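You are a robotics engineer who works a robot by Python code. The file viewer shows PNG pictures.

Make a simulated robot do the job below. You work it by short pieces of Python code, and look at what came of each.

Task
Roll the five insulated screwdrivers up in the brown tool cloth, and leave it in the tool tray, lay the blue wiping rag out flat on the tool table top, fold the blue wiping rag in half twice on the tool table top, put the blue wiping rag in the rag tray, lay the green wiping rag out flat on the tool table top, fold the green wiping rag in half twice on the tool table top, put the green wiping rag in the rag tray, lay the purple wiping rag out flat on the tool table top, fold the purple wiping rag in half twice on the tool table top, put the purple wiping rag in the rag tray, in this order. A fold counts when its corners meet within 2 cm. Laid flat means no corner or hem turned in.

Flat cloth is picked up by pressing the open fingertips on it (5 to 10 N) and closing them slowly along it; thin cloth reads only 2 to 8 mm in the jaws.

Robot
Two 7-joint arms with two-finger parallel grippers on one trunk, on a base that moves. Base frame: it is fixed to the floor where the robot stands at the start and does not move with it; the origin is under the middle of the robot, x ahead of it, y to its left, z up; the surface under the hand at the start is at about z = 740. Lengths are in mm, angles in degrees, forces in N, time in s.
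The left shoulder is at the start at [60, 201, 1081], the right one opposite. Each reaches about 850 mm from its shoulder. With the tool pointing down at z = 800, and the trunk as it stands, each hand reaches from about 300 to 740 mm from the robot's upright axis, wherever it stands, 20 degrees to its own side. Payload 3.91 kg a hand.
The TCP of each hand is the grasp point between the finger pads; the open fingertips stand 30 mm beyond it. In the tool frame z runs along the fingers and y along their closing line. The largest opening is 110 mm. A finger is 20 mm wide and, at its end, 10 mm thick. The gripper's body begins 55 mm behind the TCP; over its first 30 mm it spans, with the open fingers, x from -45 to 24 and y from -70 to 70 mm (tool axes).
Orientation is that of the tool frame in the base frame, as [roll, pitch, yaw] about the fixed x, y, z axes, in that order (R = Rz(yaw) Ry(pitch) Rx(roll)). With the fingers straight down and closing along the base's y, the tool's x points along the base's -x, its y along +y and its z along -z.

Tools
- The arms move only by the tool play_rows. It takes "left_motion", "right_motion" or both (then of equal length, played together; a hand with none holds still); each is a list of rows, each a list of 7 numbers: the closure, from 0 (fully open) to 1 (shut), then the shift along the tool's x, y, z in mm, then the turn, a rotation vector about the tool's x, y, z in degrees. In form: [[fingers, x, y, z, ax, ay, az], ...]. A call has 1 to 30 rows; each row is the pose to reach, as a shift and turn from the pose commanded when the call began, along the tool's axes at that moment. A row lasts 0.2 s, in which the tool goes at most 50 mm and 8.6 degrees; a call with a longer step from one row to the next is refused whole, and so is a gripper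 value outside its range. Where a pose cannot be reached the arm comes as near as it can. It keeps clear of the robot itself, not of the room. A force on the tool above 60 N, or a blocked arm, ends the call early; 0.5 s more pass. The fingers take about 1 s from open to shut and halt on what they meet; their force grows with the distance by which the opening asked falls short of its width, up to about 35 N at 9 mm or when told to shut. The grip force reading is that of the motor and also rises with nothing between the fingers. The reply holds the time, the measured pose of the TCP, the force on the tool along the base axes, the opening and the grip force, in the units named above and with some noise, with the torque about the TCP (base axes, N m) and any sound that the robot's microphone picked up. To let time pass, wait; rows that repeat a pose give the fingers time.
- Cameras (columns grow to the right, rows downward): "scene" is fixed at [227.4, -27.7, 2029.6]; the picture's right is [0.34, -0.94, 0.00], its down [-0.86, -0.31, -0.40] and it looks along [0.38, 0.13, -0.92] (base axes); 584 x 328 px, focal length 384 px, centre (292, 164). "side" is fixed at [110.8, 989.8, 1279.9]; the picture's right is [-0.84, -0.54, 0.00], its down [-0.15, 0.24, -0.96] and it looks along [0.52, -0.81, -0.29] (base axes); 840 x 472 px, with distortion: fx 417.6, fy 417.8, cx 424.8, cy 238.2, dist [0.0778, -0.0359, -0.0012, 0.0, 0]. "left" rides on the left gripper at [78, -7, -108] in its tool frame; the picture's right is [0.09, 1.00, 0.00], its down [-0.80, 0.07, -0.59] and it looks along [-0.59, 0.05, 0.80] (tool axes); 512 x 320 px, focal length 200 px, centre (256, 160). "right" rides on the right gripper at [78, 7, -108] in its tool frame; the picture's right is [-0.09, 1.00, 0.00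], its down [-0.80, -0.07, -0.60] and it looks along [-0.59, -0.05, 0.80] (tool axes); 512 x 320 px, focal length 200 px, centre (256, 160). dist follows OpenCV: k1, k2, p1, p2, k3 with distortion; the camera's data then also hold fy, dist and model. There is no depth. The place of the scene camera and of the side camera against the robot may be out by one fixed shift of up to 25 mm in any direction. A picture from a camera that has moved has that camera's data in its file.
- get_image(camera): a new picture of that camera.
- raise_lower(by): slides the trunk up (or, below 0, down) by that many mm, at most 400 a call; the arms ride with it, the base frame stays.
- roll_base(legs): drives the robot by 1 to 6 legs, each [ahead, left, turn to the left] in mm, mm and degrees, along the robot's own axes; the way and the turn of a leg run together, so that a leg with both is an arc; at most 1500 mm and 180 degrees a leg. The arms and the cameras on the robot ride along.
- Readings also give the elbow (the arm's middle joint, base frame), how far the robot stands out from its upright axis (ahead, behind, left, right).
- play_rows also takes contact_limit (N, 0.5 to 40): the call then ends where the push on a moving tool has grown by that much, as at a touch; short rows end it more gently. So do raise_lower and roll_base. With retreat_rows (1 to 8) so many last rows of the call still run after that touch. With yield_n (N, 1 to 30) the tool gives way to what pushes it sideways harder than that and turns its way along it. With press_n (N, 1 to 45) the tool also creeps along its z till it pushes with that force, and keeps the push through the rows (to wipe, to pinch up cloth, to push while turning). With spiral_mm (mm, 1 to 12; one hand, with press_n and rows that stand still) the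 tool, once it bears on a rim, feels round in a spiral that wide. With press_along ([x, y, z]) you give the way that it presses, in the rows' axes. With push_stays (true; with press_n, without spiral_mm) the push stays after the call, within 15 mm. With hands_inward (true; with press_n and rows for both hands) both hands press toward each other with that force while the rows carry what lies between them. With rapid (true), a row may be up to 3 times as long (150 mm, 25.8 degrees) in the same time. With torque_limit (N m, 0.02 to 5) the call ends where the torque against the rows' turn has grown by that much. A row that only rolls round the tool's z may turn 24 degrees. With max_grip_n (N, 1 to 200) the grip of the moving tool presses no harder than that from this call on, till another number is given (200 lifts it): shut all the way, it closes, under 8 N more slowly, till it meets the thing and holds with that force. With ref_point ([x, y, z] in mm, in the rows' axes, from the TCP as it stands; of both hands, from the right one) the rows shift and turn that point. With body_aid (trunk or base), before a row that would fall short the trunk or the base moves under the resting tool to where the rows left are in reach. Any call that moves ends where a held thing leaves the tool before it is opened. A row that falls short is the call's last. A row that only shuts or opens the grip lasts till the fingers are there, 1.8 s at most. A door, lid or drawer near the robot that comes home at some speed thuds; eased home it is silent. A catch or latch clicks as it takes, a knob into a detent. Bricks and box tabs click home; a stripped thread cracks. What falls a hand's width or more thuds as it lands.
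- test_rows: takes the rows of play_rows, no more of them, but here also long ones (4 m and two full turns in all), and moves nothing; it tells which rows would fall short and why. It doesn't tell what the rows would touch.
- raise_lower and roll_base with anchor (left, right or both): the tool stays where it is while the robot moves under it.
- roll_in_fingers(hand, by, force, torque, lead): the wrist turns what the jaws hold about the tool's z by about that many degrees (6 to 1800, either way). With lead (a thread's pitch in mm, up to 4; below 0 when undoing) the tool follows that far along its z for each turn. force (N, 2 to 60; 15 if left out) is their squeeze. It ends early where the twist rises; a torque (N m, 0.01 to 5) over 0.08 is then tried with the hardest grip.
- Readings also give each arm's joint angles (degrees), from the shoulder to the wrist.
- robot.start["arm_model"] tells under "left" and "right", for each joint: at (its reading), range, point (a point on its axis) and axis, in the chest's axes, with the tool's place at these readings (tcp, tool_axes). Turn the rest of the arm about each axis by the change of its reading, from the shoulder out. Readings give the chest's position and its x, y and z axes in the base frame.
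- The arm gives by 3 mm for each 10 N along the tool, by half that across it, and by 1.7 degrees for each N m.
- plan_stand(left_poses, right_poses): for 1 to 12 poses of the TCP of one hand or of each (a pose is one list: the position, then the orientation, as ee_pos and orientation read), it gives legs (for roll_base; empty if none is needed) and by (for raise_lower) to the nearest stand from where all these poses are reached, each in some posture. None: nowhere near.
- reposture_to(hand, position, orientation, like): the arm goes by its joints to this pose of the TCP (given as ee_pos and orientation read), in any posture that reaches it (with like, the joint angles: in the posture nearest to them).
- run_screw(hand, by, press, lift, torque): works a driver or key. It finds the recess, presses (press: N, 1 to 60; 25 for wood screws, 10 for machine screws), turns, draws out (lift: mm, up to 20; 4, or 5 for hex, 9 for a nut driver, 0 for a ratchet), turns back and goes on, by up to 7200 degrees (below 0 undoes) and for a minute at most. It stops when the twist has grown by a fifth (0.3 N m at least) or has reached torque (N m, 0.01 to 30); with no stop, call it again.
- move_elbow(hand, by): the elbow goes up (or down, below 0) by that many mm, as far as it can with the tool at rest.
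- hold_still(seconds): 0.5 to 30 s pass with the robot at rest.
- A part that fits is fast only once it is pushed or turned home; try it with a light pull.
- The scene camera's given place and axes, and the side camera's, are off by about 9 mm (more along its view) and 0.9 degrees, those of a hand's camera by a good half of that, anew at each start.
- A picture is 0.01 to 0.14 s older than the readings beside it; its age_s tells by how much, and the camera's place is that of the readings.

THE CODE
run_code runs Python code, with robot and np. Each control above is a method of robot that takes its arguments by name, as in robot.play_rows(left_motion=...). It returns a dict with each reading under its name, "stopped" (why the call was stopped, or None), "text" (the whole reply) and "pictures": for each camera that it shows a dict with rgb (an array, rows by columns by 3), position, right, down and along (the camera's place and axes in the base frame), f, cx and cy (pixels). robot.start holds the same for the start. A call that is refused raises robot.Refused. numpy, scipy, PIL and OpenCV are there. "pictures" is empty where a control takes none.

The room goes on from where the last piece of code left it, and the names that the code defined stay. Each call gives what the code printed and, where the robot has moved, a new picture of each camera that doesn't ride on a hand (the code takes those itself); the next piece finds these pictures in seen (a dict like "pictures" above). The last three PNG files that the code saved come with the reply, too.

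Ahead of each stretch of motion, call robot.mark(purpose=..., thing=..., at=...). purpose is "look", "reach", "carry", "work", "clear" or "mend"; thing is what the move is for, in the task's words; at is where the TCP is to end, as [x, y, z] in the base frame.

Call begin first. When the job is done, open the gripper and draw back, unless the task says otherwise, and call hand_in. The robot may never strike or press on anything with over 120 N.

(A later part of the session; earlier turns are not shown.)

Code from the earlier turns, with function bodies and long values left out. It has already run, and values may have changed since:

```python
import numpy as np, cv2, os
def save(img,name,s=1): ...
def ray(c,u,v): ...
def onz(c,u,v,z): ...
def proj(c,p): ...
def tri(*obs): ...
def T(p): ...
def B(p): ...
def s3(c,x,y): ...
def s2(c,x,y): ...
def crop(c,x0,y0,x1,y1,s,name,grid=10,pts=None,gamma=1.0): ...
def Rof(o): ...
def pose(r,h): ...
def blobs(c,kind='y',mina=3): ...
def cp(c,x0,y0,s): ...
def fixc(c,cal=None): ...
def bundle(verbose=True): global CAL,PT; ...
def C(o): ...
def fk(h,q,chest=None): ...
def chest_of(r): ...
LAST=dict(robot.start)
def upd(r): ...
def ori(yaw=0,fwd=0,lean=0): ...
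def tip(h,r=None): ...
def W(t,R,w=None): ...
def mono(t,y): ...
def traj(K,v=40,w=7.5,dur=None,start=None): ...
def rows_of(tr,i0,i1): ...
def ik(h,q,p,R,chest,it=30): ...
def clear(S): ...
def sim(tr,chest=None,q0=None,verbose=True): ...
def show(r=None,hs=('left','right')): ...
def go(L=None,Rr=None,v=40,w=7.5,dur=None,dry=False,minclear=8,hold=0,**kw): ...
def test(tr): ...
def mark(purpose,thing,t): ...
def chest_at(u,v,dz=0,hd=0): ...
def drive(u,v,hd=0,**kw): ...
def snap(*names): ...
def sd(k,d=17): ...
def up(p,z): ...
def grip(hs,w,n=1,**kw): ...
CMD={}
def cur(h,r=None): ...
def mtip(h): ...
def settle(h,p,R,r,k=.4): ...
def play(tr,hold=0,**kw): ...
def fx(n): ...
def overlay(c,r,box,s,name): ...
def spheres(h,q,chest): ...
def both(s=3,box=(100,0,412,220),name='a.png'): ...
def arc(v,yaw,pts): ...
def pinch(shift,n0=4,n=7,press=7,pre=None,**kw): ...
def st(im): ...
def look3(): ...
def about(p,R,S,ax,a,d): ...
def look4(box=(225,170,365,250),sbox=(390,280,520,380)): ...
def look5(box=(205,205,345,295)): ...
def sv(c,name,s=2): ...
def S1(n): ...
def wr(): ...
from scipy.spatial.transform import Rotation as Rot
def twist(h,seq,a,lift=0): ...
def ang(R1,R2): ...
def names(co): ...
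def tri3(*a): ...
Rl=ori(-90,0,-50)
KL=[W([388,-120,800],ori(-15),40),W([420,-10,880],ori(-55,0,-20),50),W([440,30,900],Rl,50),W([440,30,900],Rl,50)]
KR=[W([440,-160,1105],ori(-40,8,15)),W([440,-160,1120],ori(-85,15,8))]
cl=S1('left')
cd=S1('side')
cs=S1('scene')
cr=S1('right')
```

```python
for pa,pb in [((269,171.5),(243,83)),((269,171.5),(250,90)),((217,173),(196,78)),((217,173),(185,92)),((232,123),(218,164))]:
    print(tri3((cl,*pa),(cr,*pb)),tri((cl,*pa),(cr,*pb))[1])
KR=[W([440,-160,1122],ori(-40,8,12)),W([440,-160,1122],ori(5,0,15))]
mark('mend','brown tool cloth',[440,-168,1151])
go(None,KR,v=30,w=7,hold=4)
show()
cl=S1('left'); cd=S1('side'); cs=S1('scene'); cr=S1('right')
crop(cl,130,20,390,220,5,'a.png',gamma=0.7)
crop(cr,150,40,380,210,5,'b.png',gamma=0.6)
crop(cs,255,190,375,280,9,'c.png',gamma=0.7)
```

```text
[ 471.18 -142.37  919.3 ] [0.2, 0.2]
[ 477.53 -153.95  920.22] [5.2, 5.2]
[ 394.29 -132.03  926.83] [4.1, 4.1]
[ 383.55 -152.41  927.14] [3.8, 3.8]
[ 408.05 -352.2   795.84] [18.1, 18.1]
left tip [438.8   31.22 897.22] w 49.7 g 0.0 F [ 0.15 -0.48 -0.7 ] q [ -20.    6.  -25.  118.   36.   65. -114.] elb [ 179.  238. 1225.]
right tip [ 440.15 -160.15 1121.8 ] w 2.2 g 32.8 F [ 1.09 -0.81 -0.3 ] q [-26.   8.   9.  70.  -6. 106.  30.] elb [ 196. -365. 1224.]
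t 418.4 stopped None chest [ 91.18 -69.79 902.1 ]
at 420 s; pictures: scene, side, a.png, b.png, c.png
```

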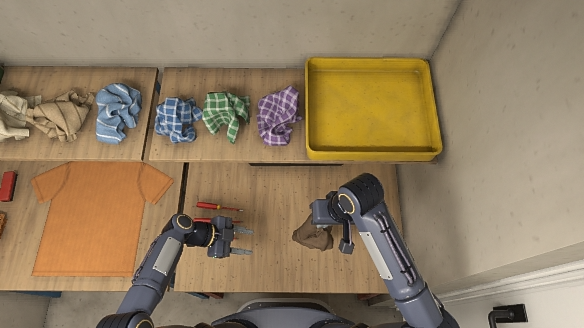

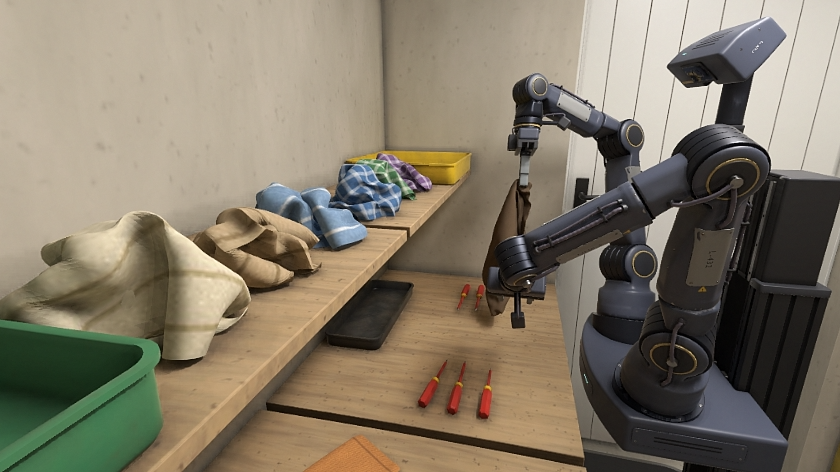

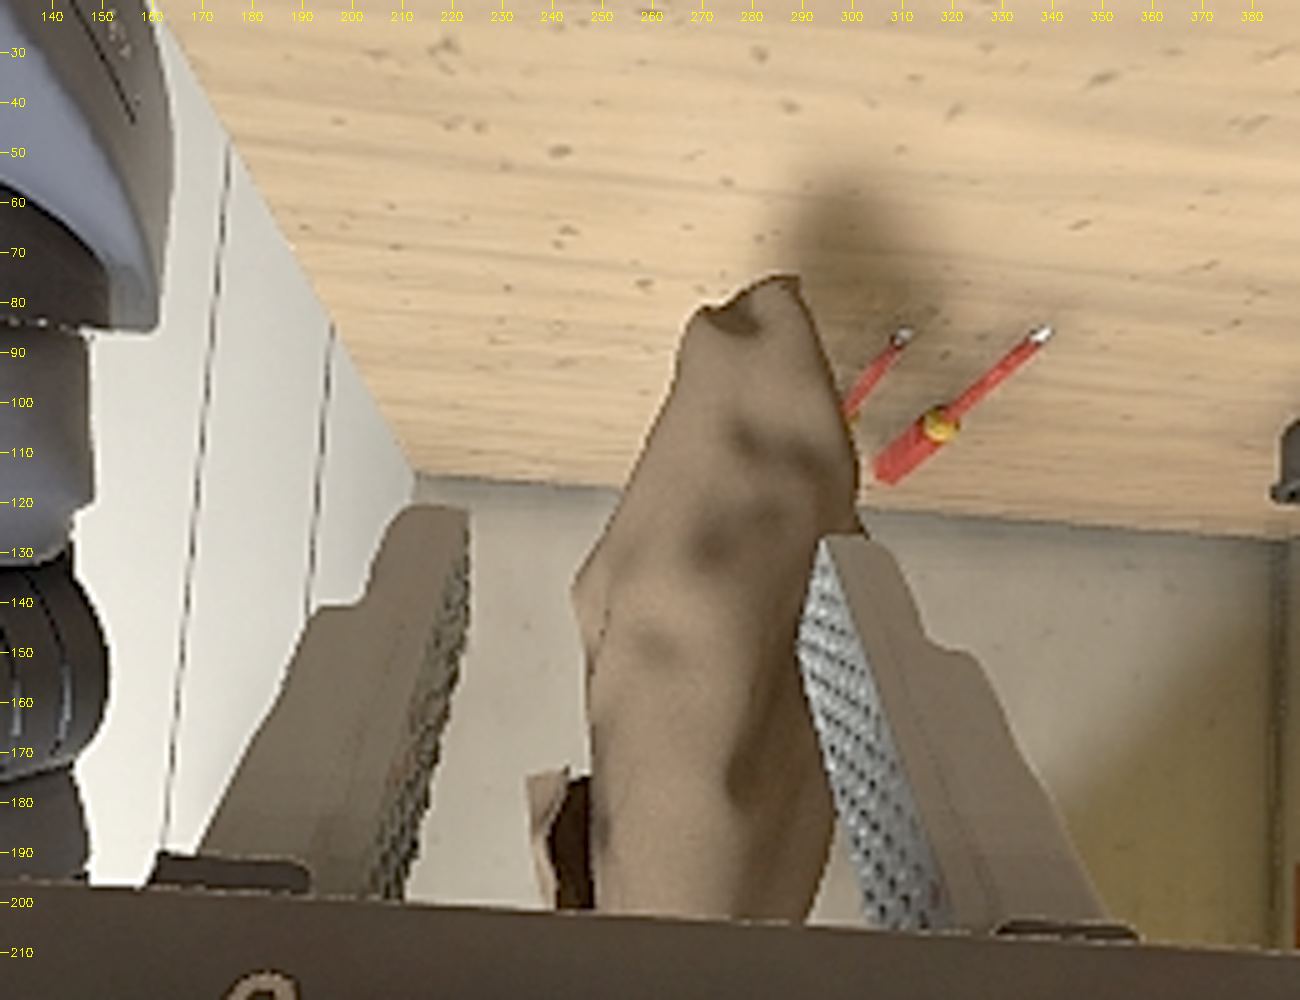

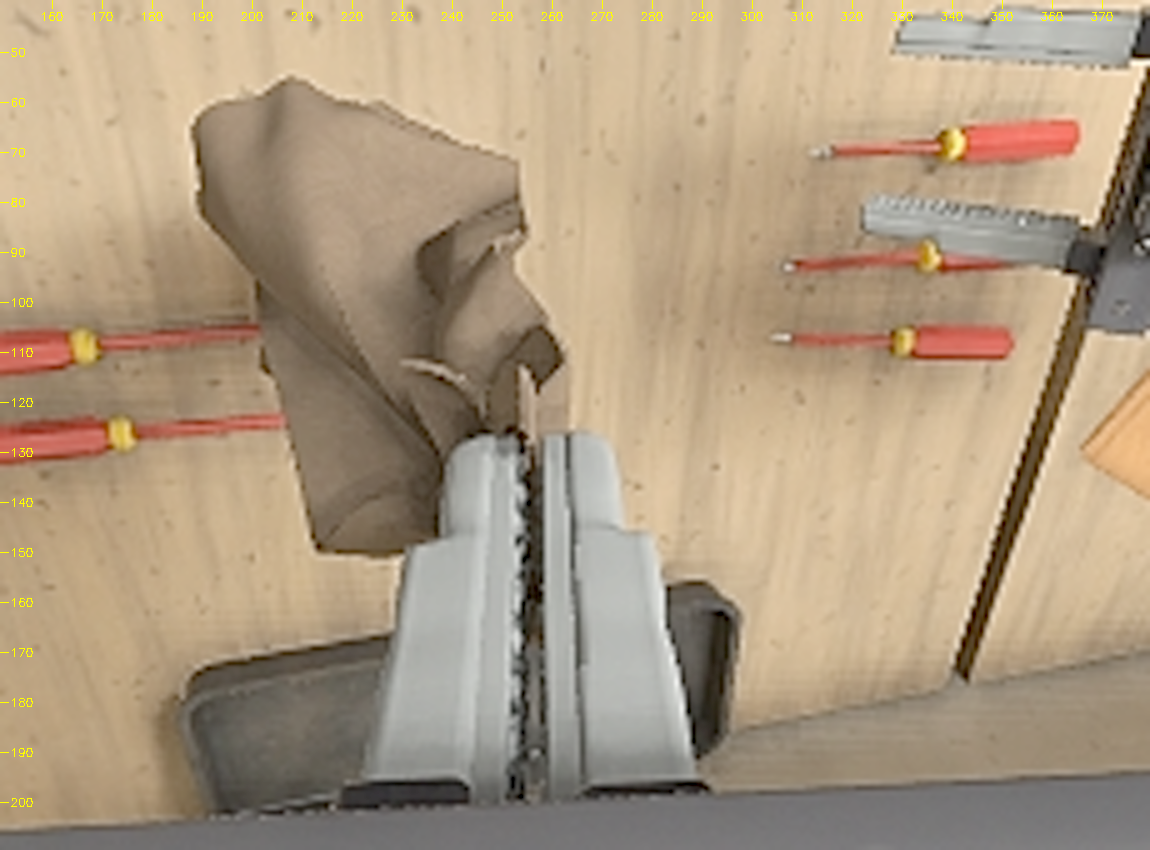

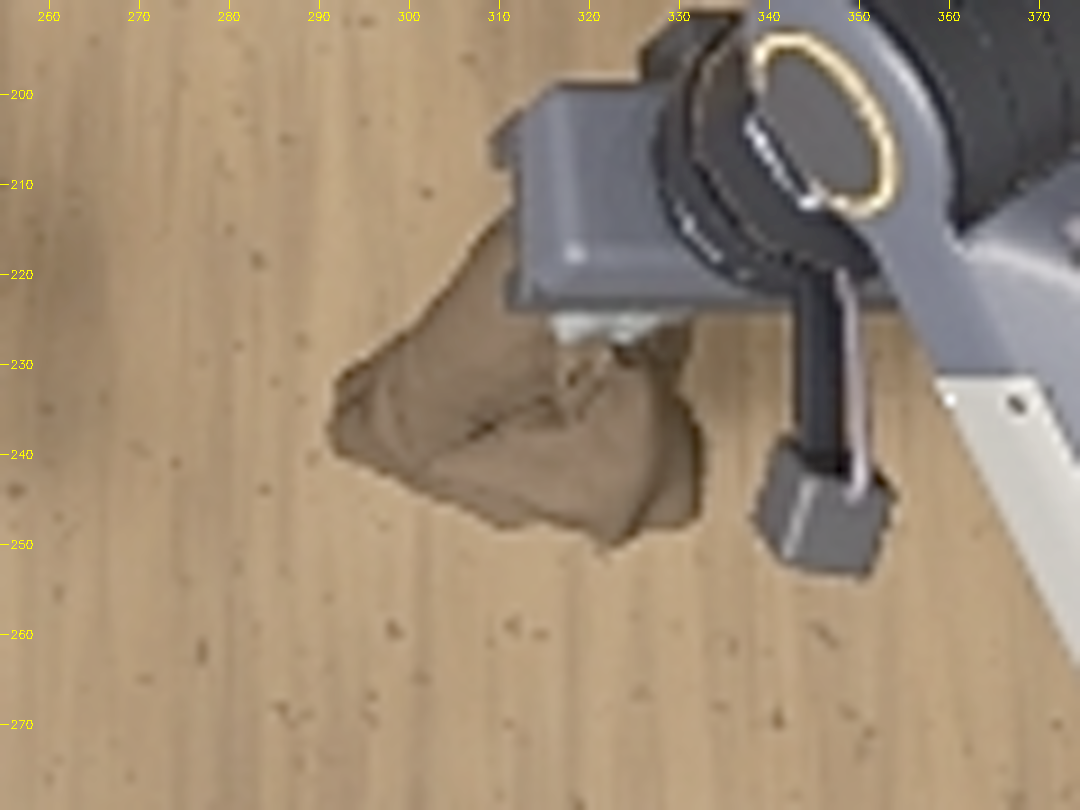

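```python
cl=S1('left'); cs=S1('scene'); cr=S1('right')
A_=tri3((cl,243,173),(cr,253,72),(cs,302,242)); print(A_,tri((cl,243,173),(cr,253,72),(cs,302,242))[1])
print(tri3((cl,243,173),(cr,253,72)))
print('flap bottom edge',tri3((cl,235,175),(cr,208,55)),tri((cl,235,175),(cr,208,55))[1])
for x,y in [(225,60),(240,67),(254,82),(245,88),(252,79),(234,91)]: print((x,y),T(onz(cr,x,y,A_[2])))
crop(cl,210,140,280,205,14,'a.png',gamma=0.6)
crop(cr,200,45,280,125,12,'b.png',gamma=0.6)
```

```text
[ 432.61 -117.23  925.85] [3.1, 4.0, 3.8]
[ 432.14 -113.23  924.77]
flap bottom edge [ 411.58 -179.67  928.18] [4.1, 4.1]
(225, 60) [ 415.28 -155.79  925.85]
(240, 67) [ 425.92 -133.81  925.85]
(254, 82) [ 449.49 -111.85  925.85]
(245, 88) [ 457.89 -127.04  925.85]
(252, 79) [ 444.63 -115.13  925.85]
(234, 91) [ 461.28 -145.39  925.85]
at 420 s; pictures: a.png, b.png
```

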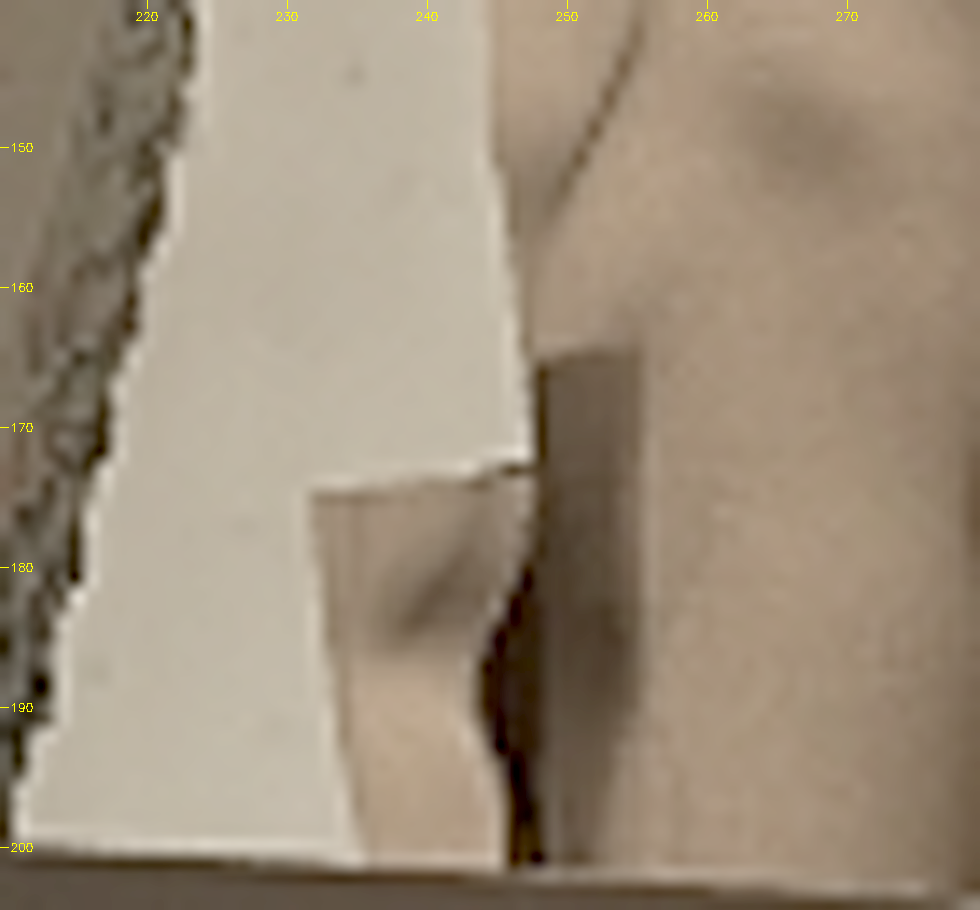

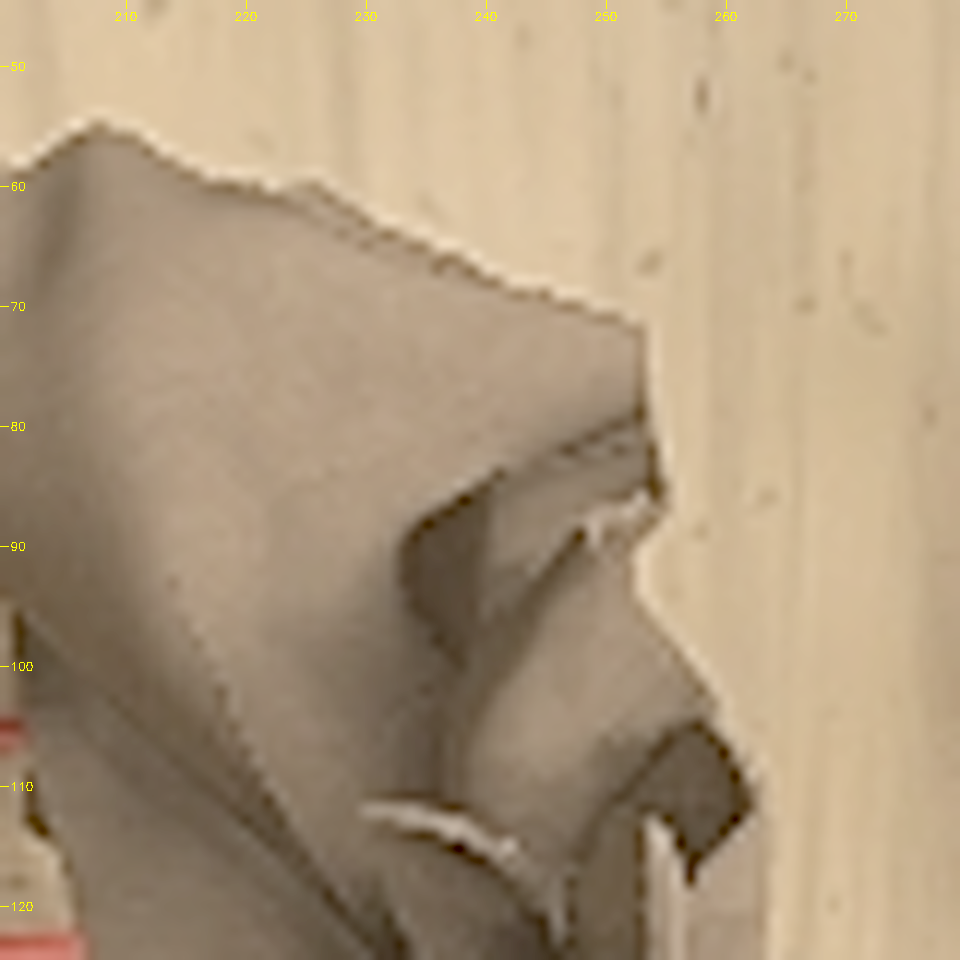

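```python
def Rz(d): return Rot.from_rotvec([0,0,np.radians(d)]).as_matrix()
Ra=Rz(8)@ori(-90,0,-78); print(Ra.round(2))
A_=np.array([435,-116,924.])
tgt=A_+np.array([0,0,12.])+Ra[:,2]*22-Ra[:,1]*0
print(Ra[:,1])
pre=tgt-Ra[:,2]*62+np.array([-7,0,0])
go([W(pre,Ra,30)],None,dry=True)
mark('mend','brown tool cloth',pre-Ra[:,2]*30)
go([W(pre,Ra,30)],None,v=25,hold=3)
show()
cl=S1('left'); cs=S1('scene'); cr=S1('right')
crop(cl,170,80,350,215,7,'a.png',gamma=0.7)
crop(cr,190,30,340,140,8,'b.png',gamma=0.6)
```

```text
[[-0.03  0.99  0.14]
 [ 0.21  0.14 -0.97]
 [-0.98 -0.   -0.21]]
[ 0.99  0.14 -0.  ]
 sim left rows 6 clear (129, 'wrist-shelf', 0) ikerr 0.3 q [ -21.    8.  -19.  133.   78.   61. -138.] elbow [ 193.  230. 1222.]
 arms (253, 'body/body', 6)
left tip [421.42 -75.61 942.62] w 30.8 g 0.0 F [ 0.44  1.22 -0.7 ] q [ -20.    8.  -18.  134.   79.   61. -138.] elb [ 188.  230. 1222.]
right tip [ 440.12 -160.24 1121.8 ] w 2.2 g 33.1 F [-0.32  0.01 -0.1 ] q [-26.   8.   9.  70.  -6. 106.  30.] elb [ 196. -365. 1224.]
t 421.9 stopped None chest [ 91.15 -69.89 902.1 ]
at 422 s; pictures: scene, side, a.png, b.png
```

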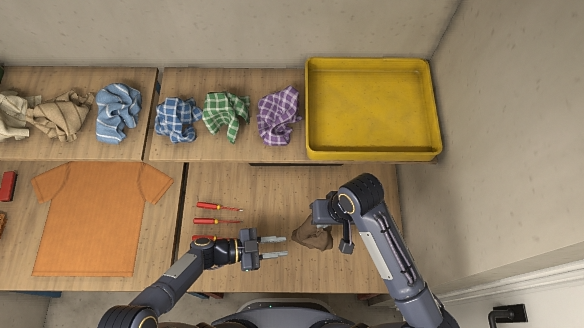

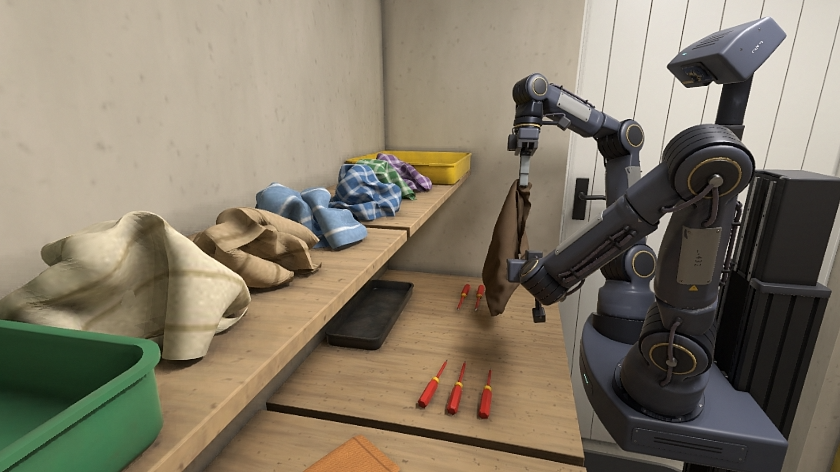

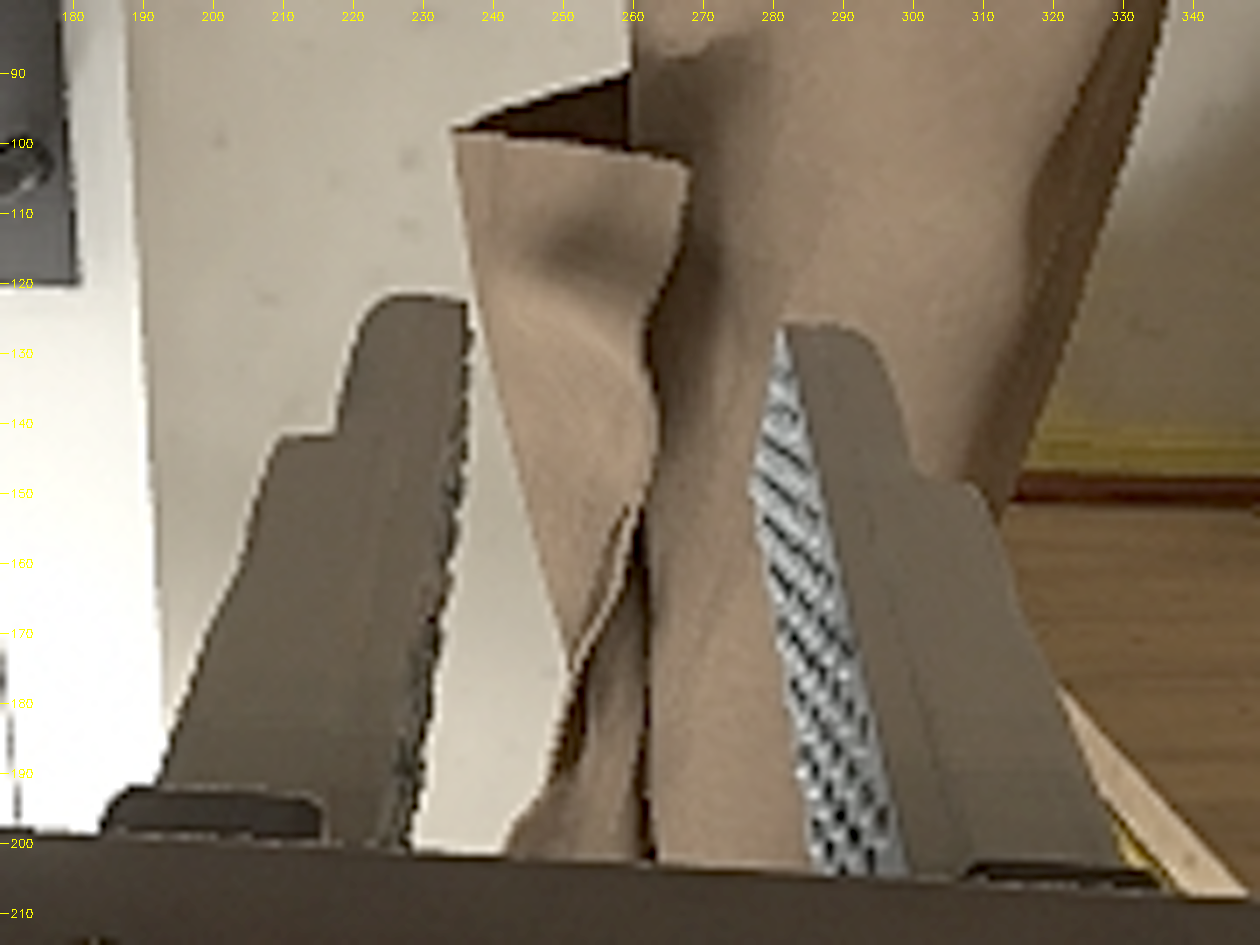

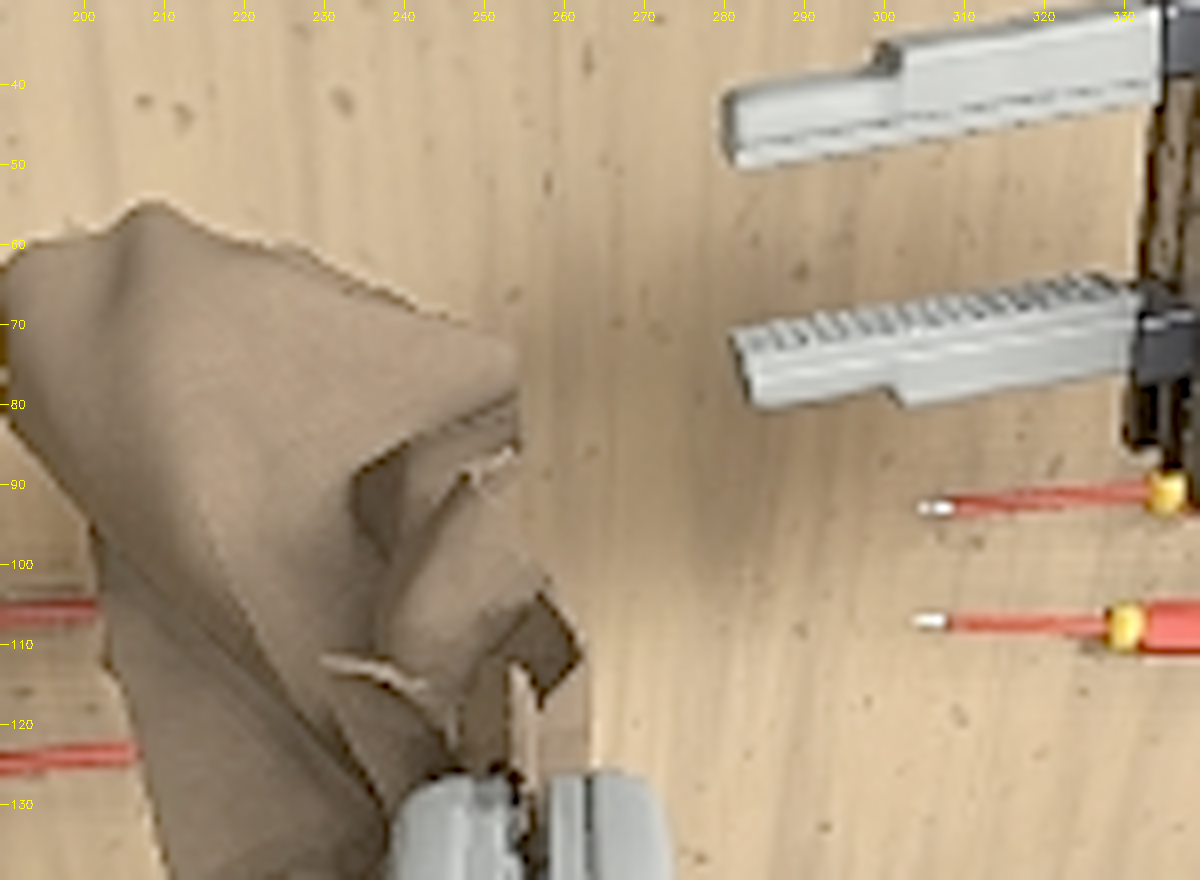

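```python
A_=tri3((cl,268,103),(cr,254,73.5)); print(A_,tri((cl,268,103),(cr,254,73.5))[1])
Ra=Rz(0)@ori(-90,0,-78)
tgt=A_+np.array([0,0,12.])+Ra[:,2]*24+np.array([-8,0,0])
mark('mend','brown tool cloth',tgt-Ra[:,2]*30)
go([W(tgt-Ra[:,2]*34,Ra,30),W(tgt,Ra,30)],None,v=[12,8],hold=2)
show(hs=('left',))
cl=S1('left'); cr=S1('right')
crop(cl,170,80,350,215,7,'a.png',gamma=0.7)
crop(cr,190,30,340,140,8,'b.png',gamma=0.6)
```

```text
[ 435.85 -111.84  924.54] [1.0, 1.0]
left tip [ 428.24 -135.67  933.66] w 30.8 g 0.0 F [1.24 0.51 0.3 ] q [ -28.   20.  -16.  127.   83.   62. -140.] elb [ 248.  192. 1220.]
t 424.0 stopped None chest [ 91.24 -69.92 902.1 ]
at 424 s; pictures: scene, side, a.png, b.png
```

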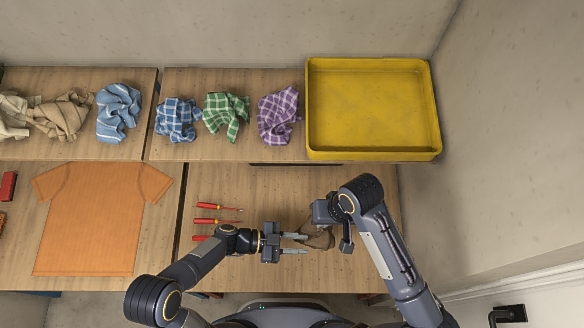

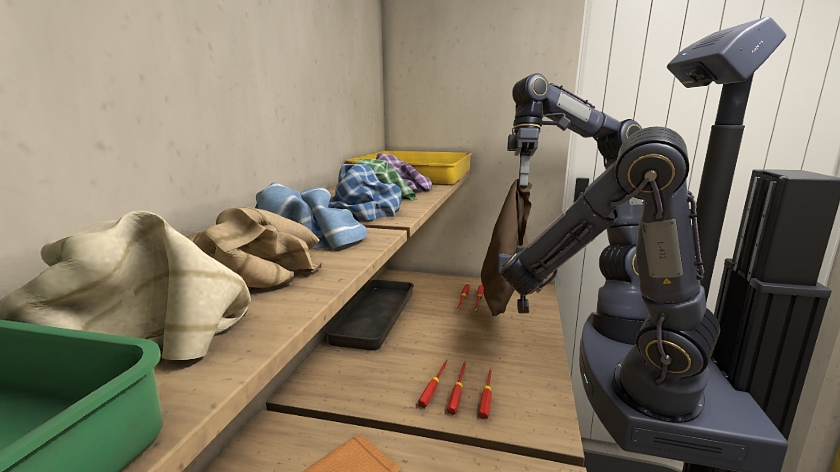

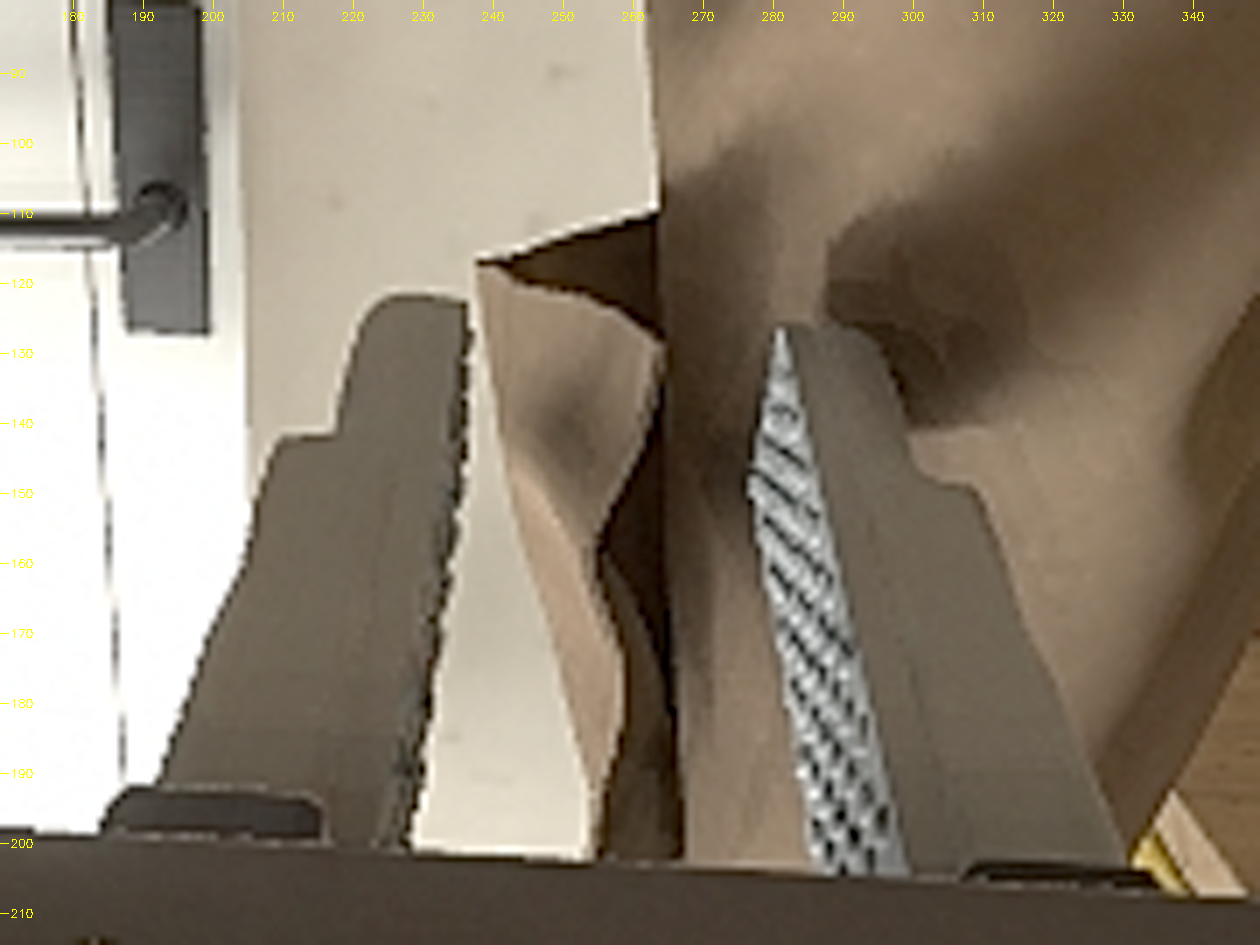

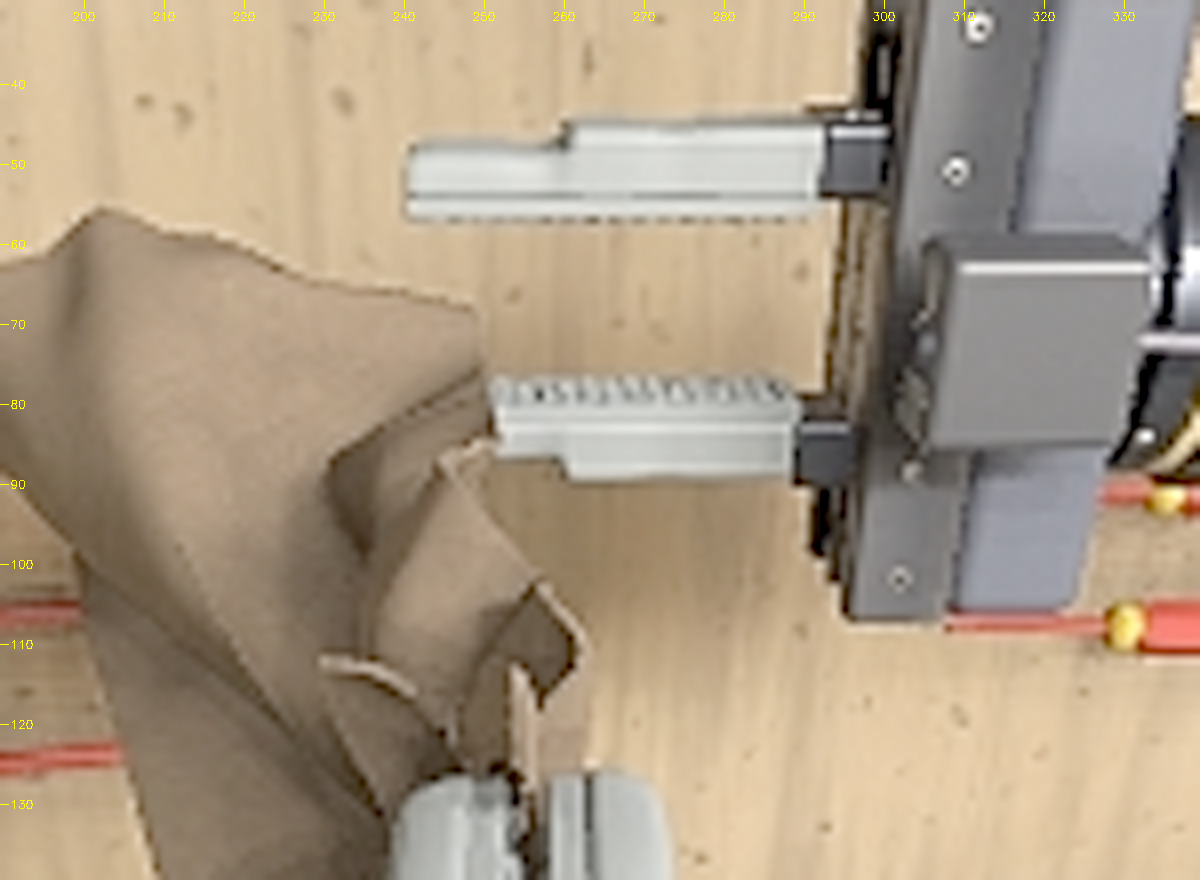

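```python
go([W(tgt+Ra[:,2]*9+np.array([-3,0,0]),Ra,0)],None,dur=[4],hold=3)
show(hs=('left',))
cl=S1('left'); cr=S1('right')
crop(cl,170,80,350,215,7,'a.png',gamma=0.7)
crop(cr,190,30,340,140,8,'b.png',gamma=0.6)
```

```text
left tip [ 424.73 -144.93  930.16] w 2.0 g 35.1 F [0.57 0.12 0.4 ] q [ -28.   21.  -16.  127.   85.   61. -141.] elb [ 253.  188. 1217.]
t 425.8 stopped None chest [ 91.24 -69.92 902.1 ]
at 427 s; pictures: scene, side, a.png, b.png
```

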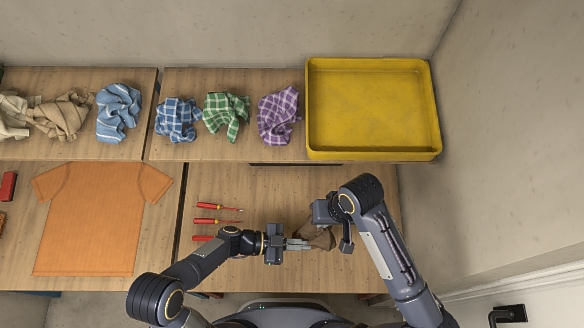

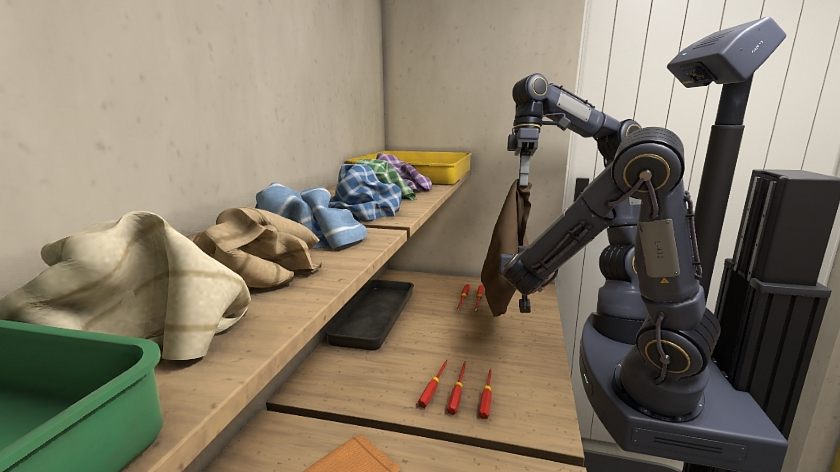

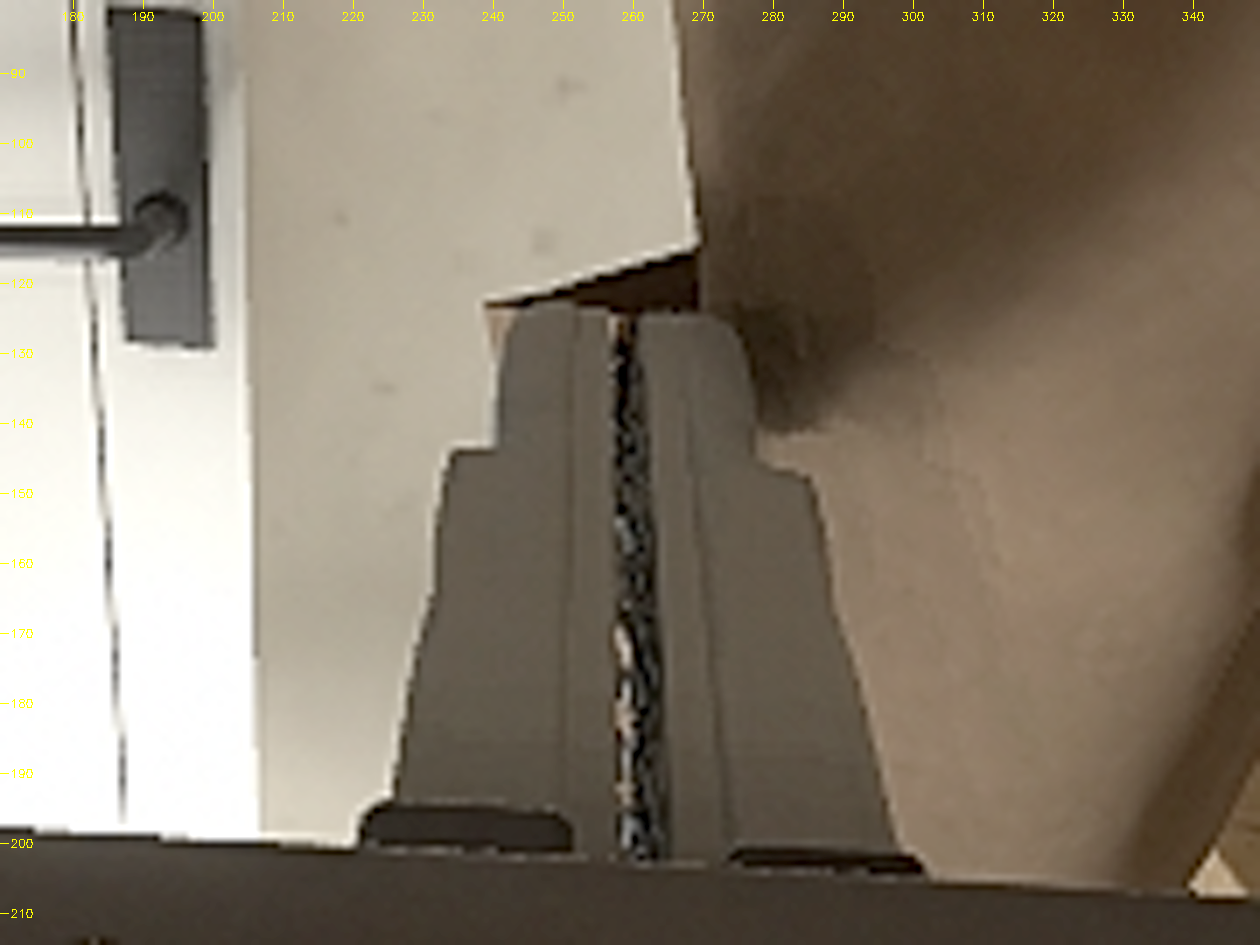

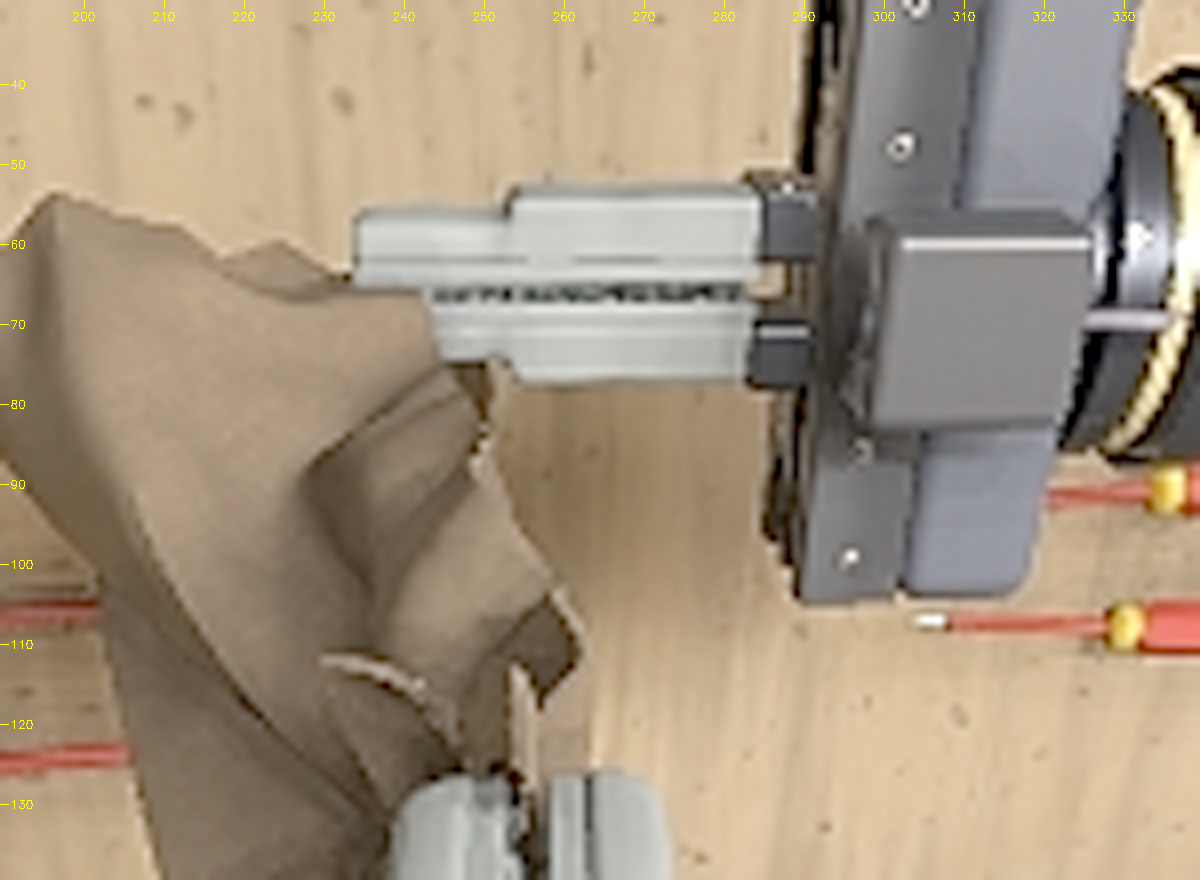

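```python
CMD['left']=cur('left',LAST); CMD['right']=cur('right',LAST)
KL=[W([415,-75,955],ori(-90,0,-62)),W([405,5,1030],ori(-90,0,-40)),W([400,42,1125],ori(-90,0,-18))]
KR=[W([430,-158,1123],ori(4,0,14)),W([415,-155,1124],ori(2,0,12)),W([400,-152,1125],ori(0,0,10))]
go(KL,KR,v=30,dry=True)
mark('mend','brown tool cloth',[400,50,1155])
go(KL,KR,v=30,hold=4)
show()
cl=S1('left'); cr=S1('right'); cd=S1('side'); cs=S1('scene')
crop(cl,130,20,390,220,4,'a.png',gamma=0.7)
crop(cr,150,0,512,220,3,'b.png',gamma=0.6)
crop(cd,440,150,620,370,5,'c.png',gamma=0.7)
```

```text
sim left rows 11 clear (117, 'cam-table', 0) ikerr 0.3 q [-41.   0.  -7.  76.  -2. 105. -57.] elbow [ 149.  247. 1219.]
 sim right rows 11 clear (90, 'upper-wallR', 0) ikerr 0.1 q [-32.   6.  12.  72.  -9. 109.  42.] elbow [ 181. -370. 1223.]
 arms (126, 'body/body', 11)
left tip [ 399.87   45.51 1123.39] w 2.0 g 35.0 F [ 0.04 -1.08 -0.4 ] q [-38.  -0.  -5.  77.  -2. 105. -57.] elb [ 145.  252. 1216.]
right tip [ 400.51 -151.22 1124.17] w 2.2 g 32.8 F [-0.65  0.55 -0.1 ] q [-32.   5.  12.  73.  -9. 108.  42.] elb [ 177. -369. 1222.]
t 430.5 stopped None chest [ 91.06 -69.85 902.1 ]
at 433 s; pictures: scene, side, a.png, b.png, c.png
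```

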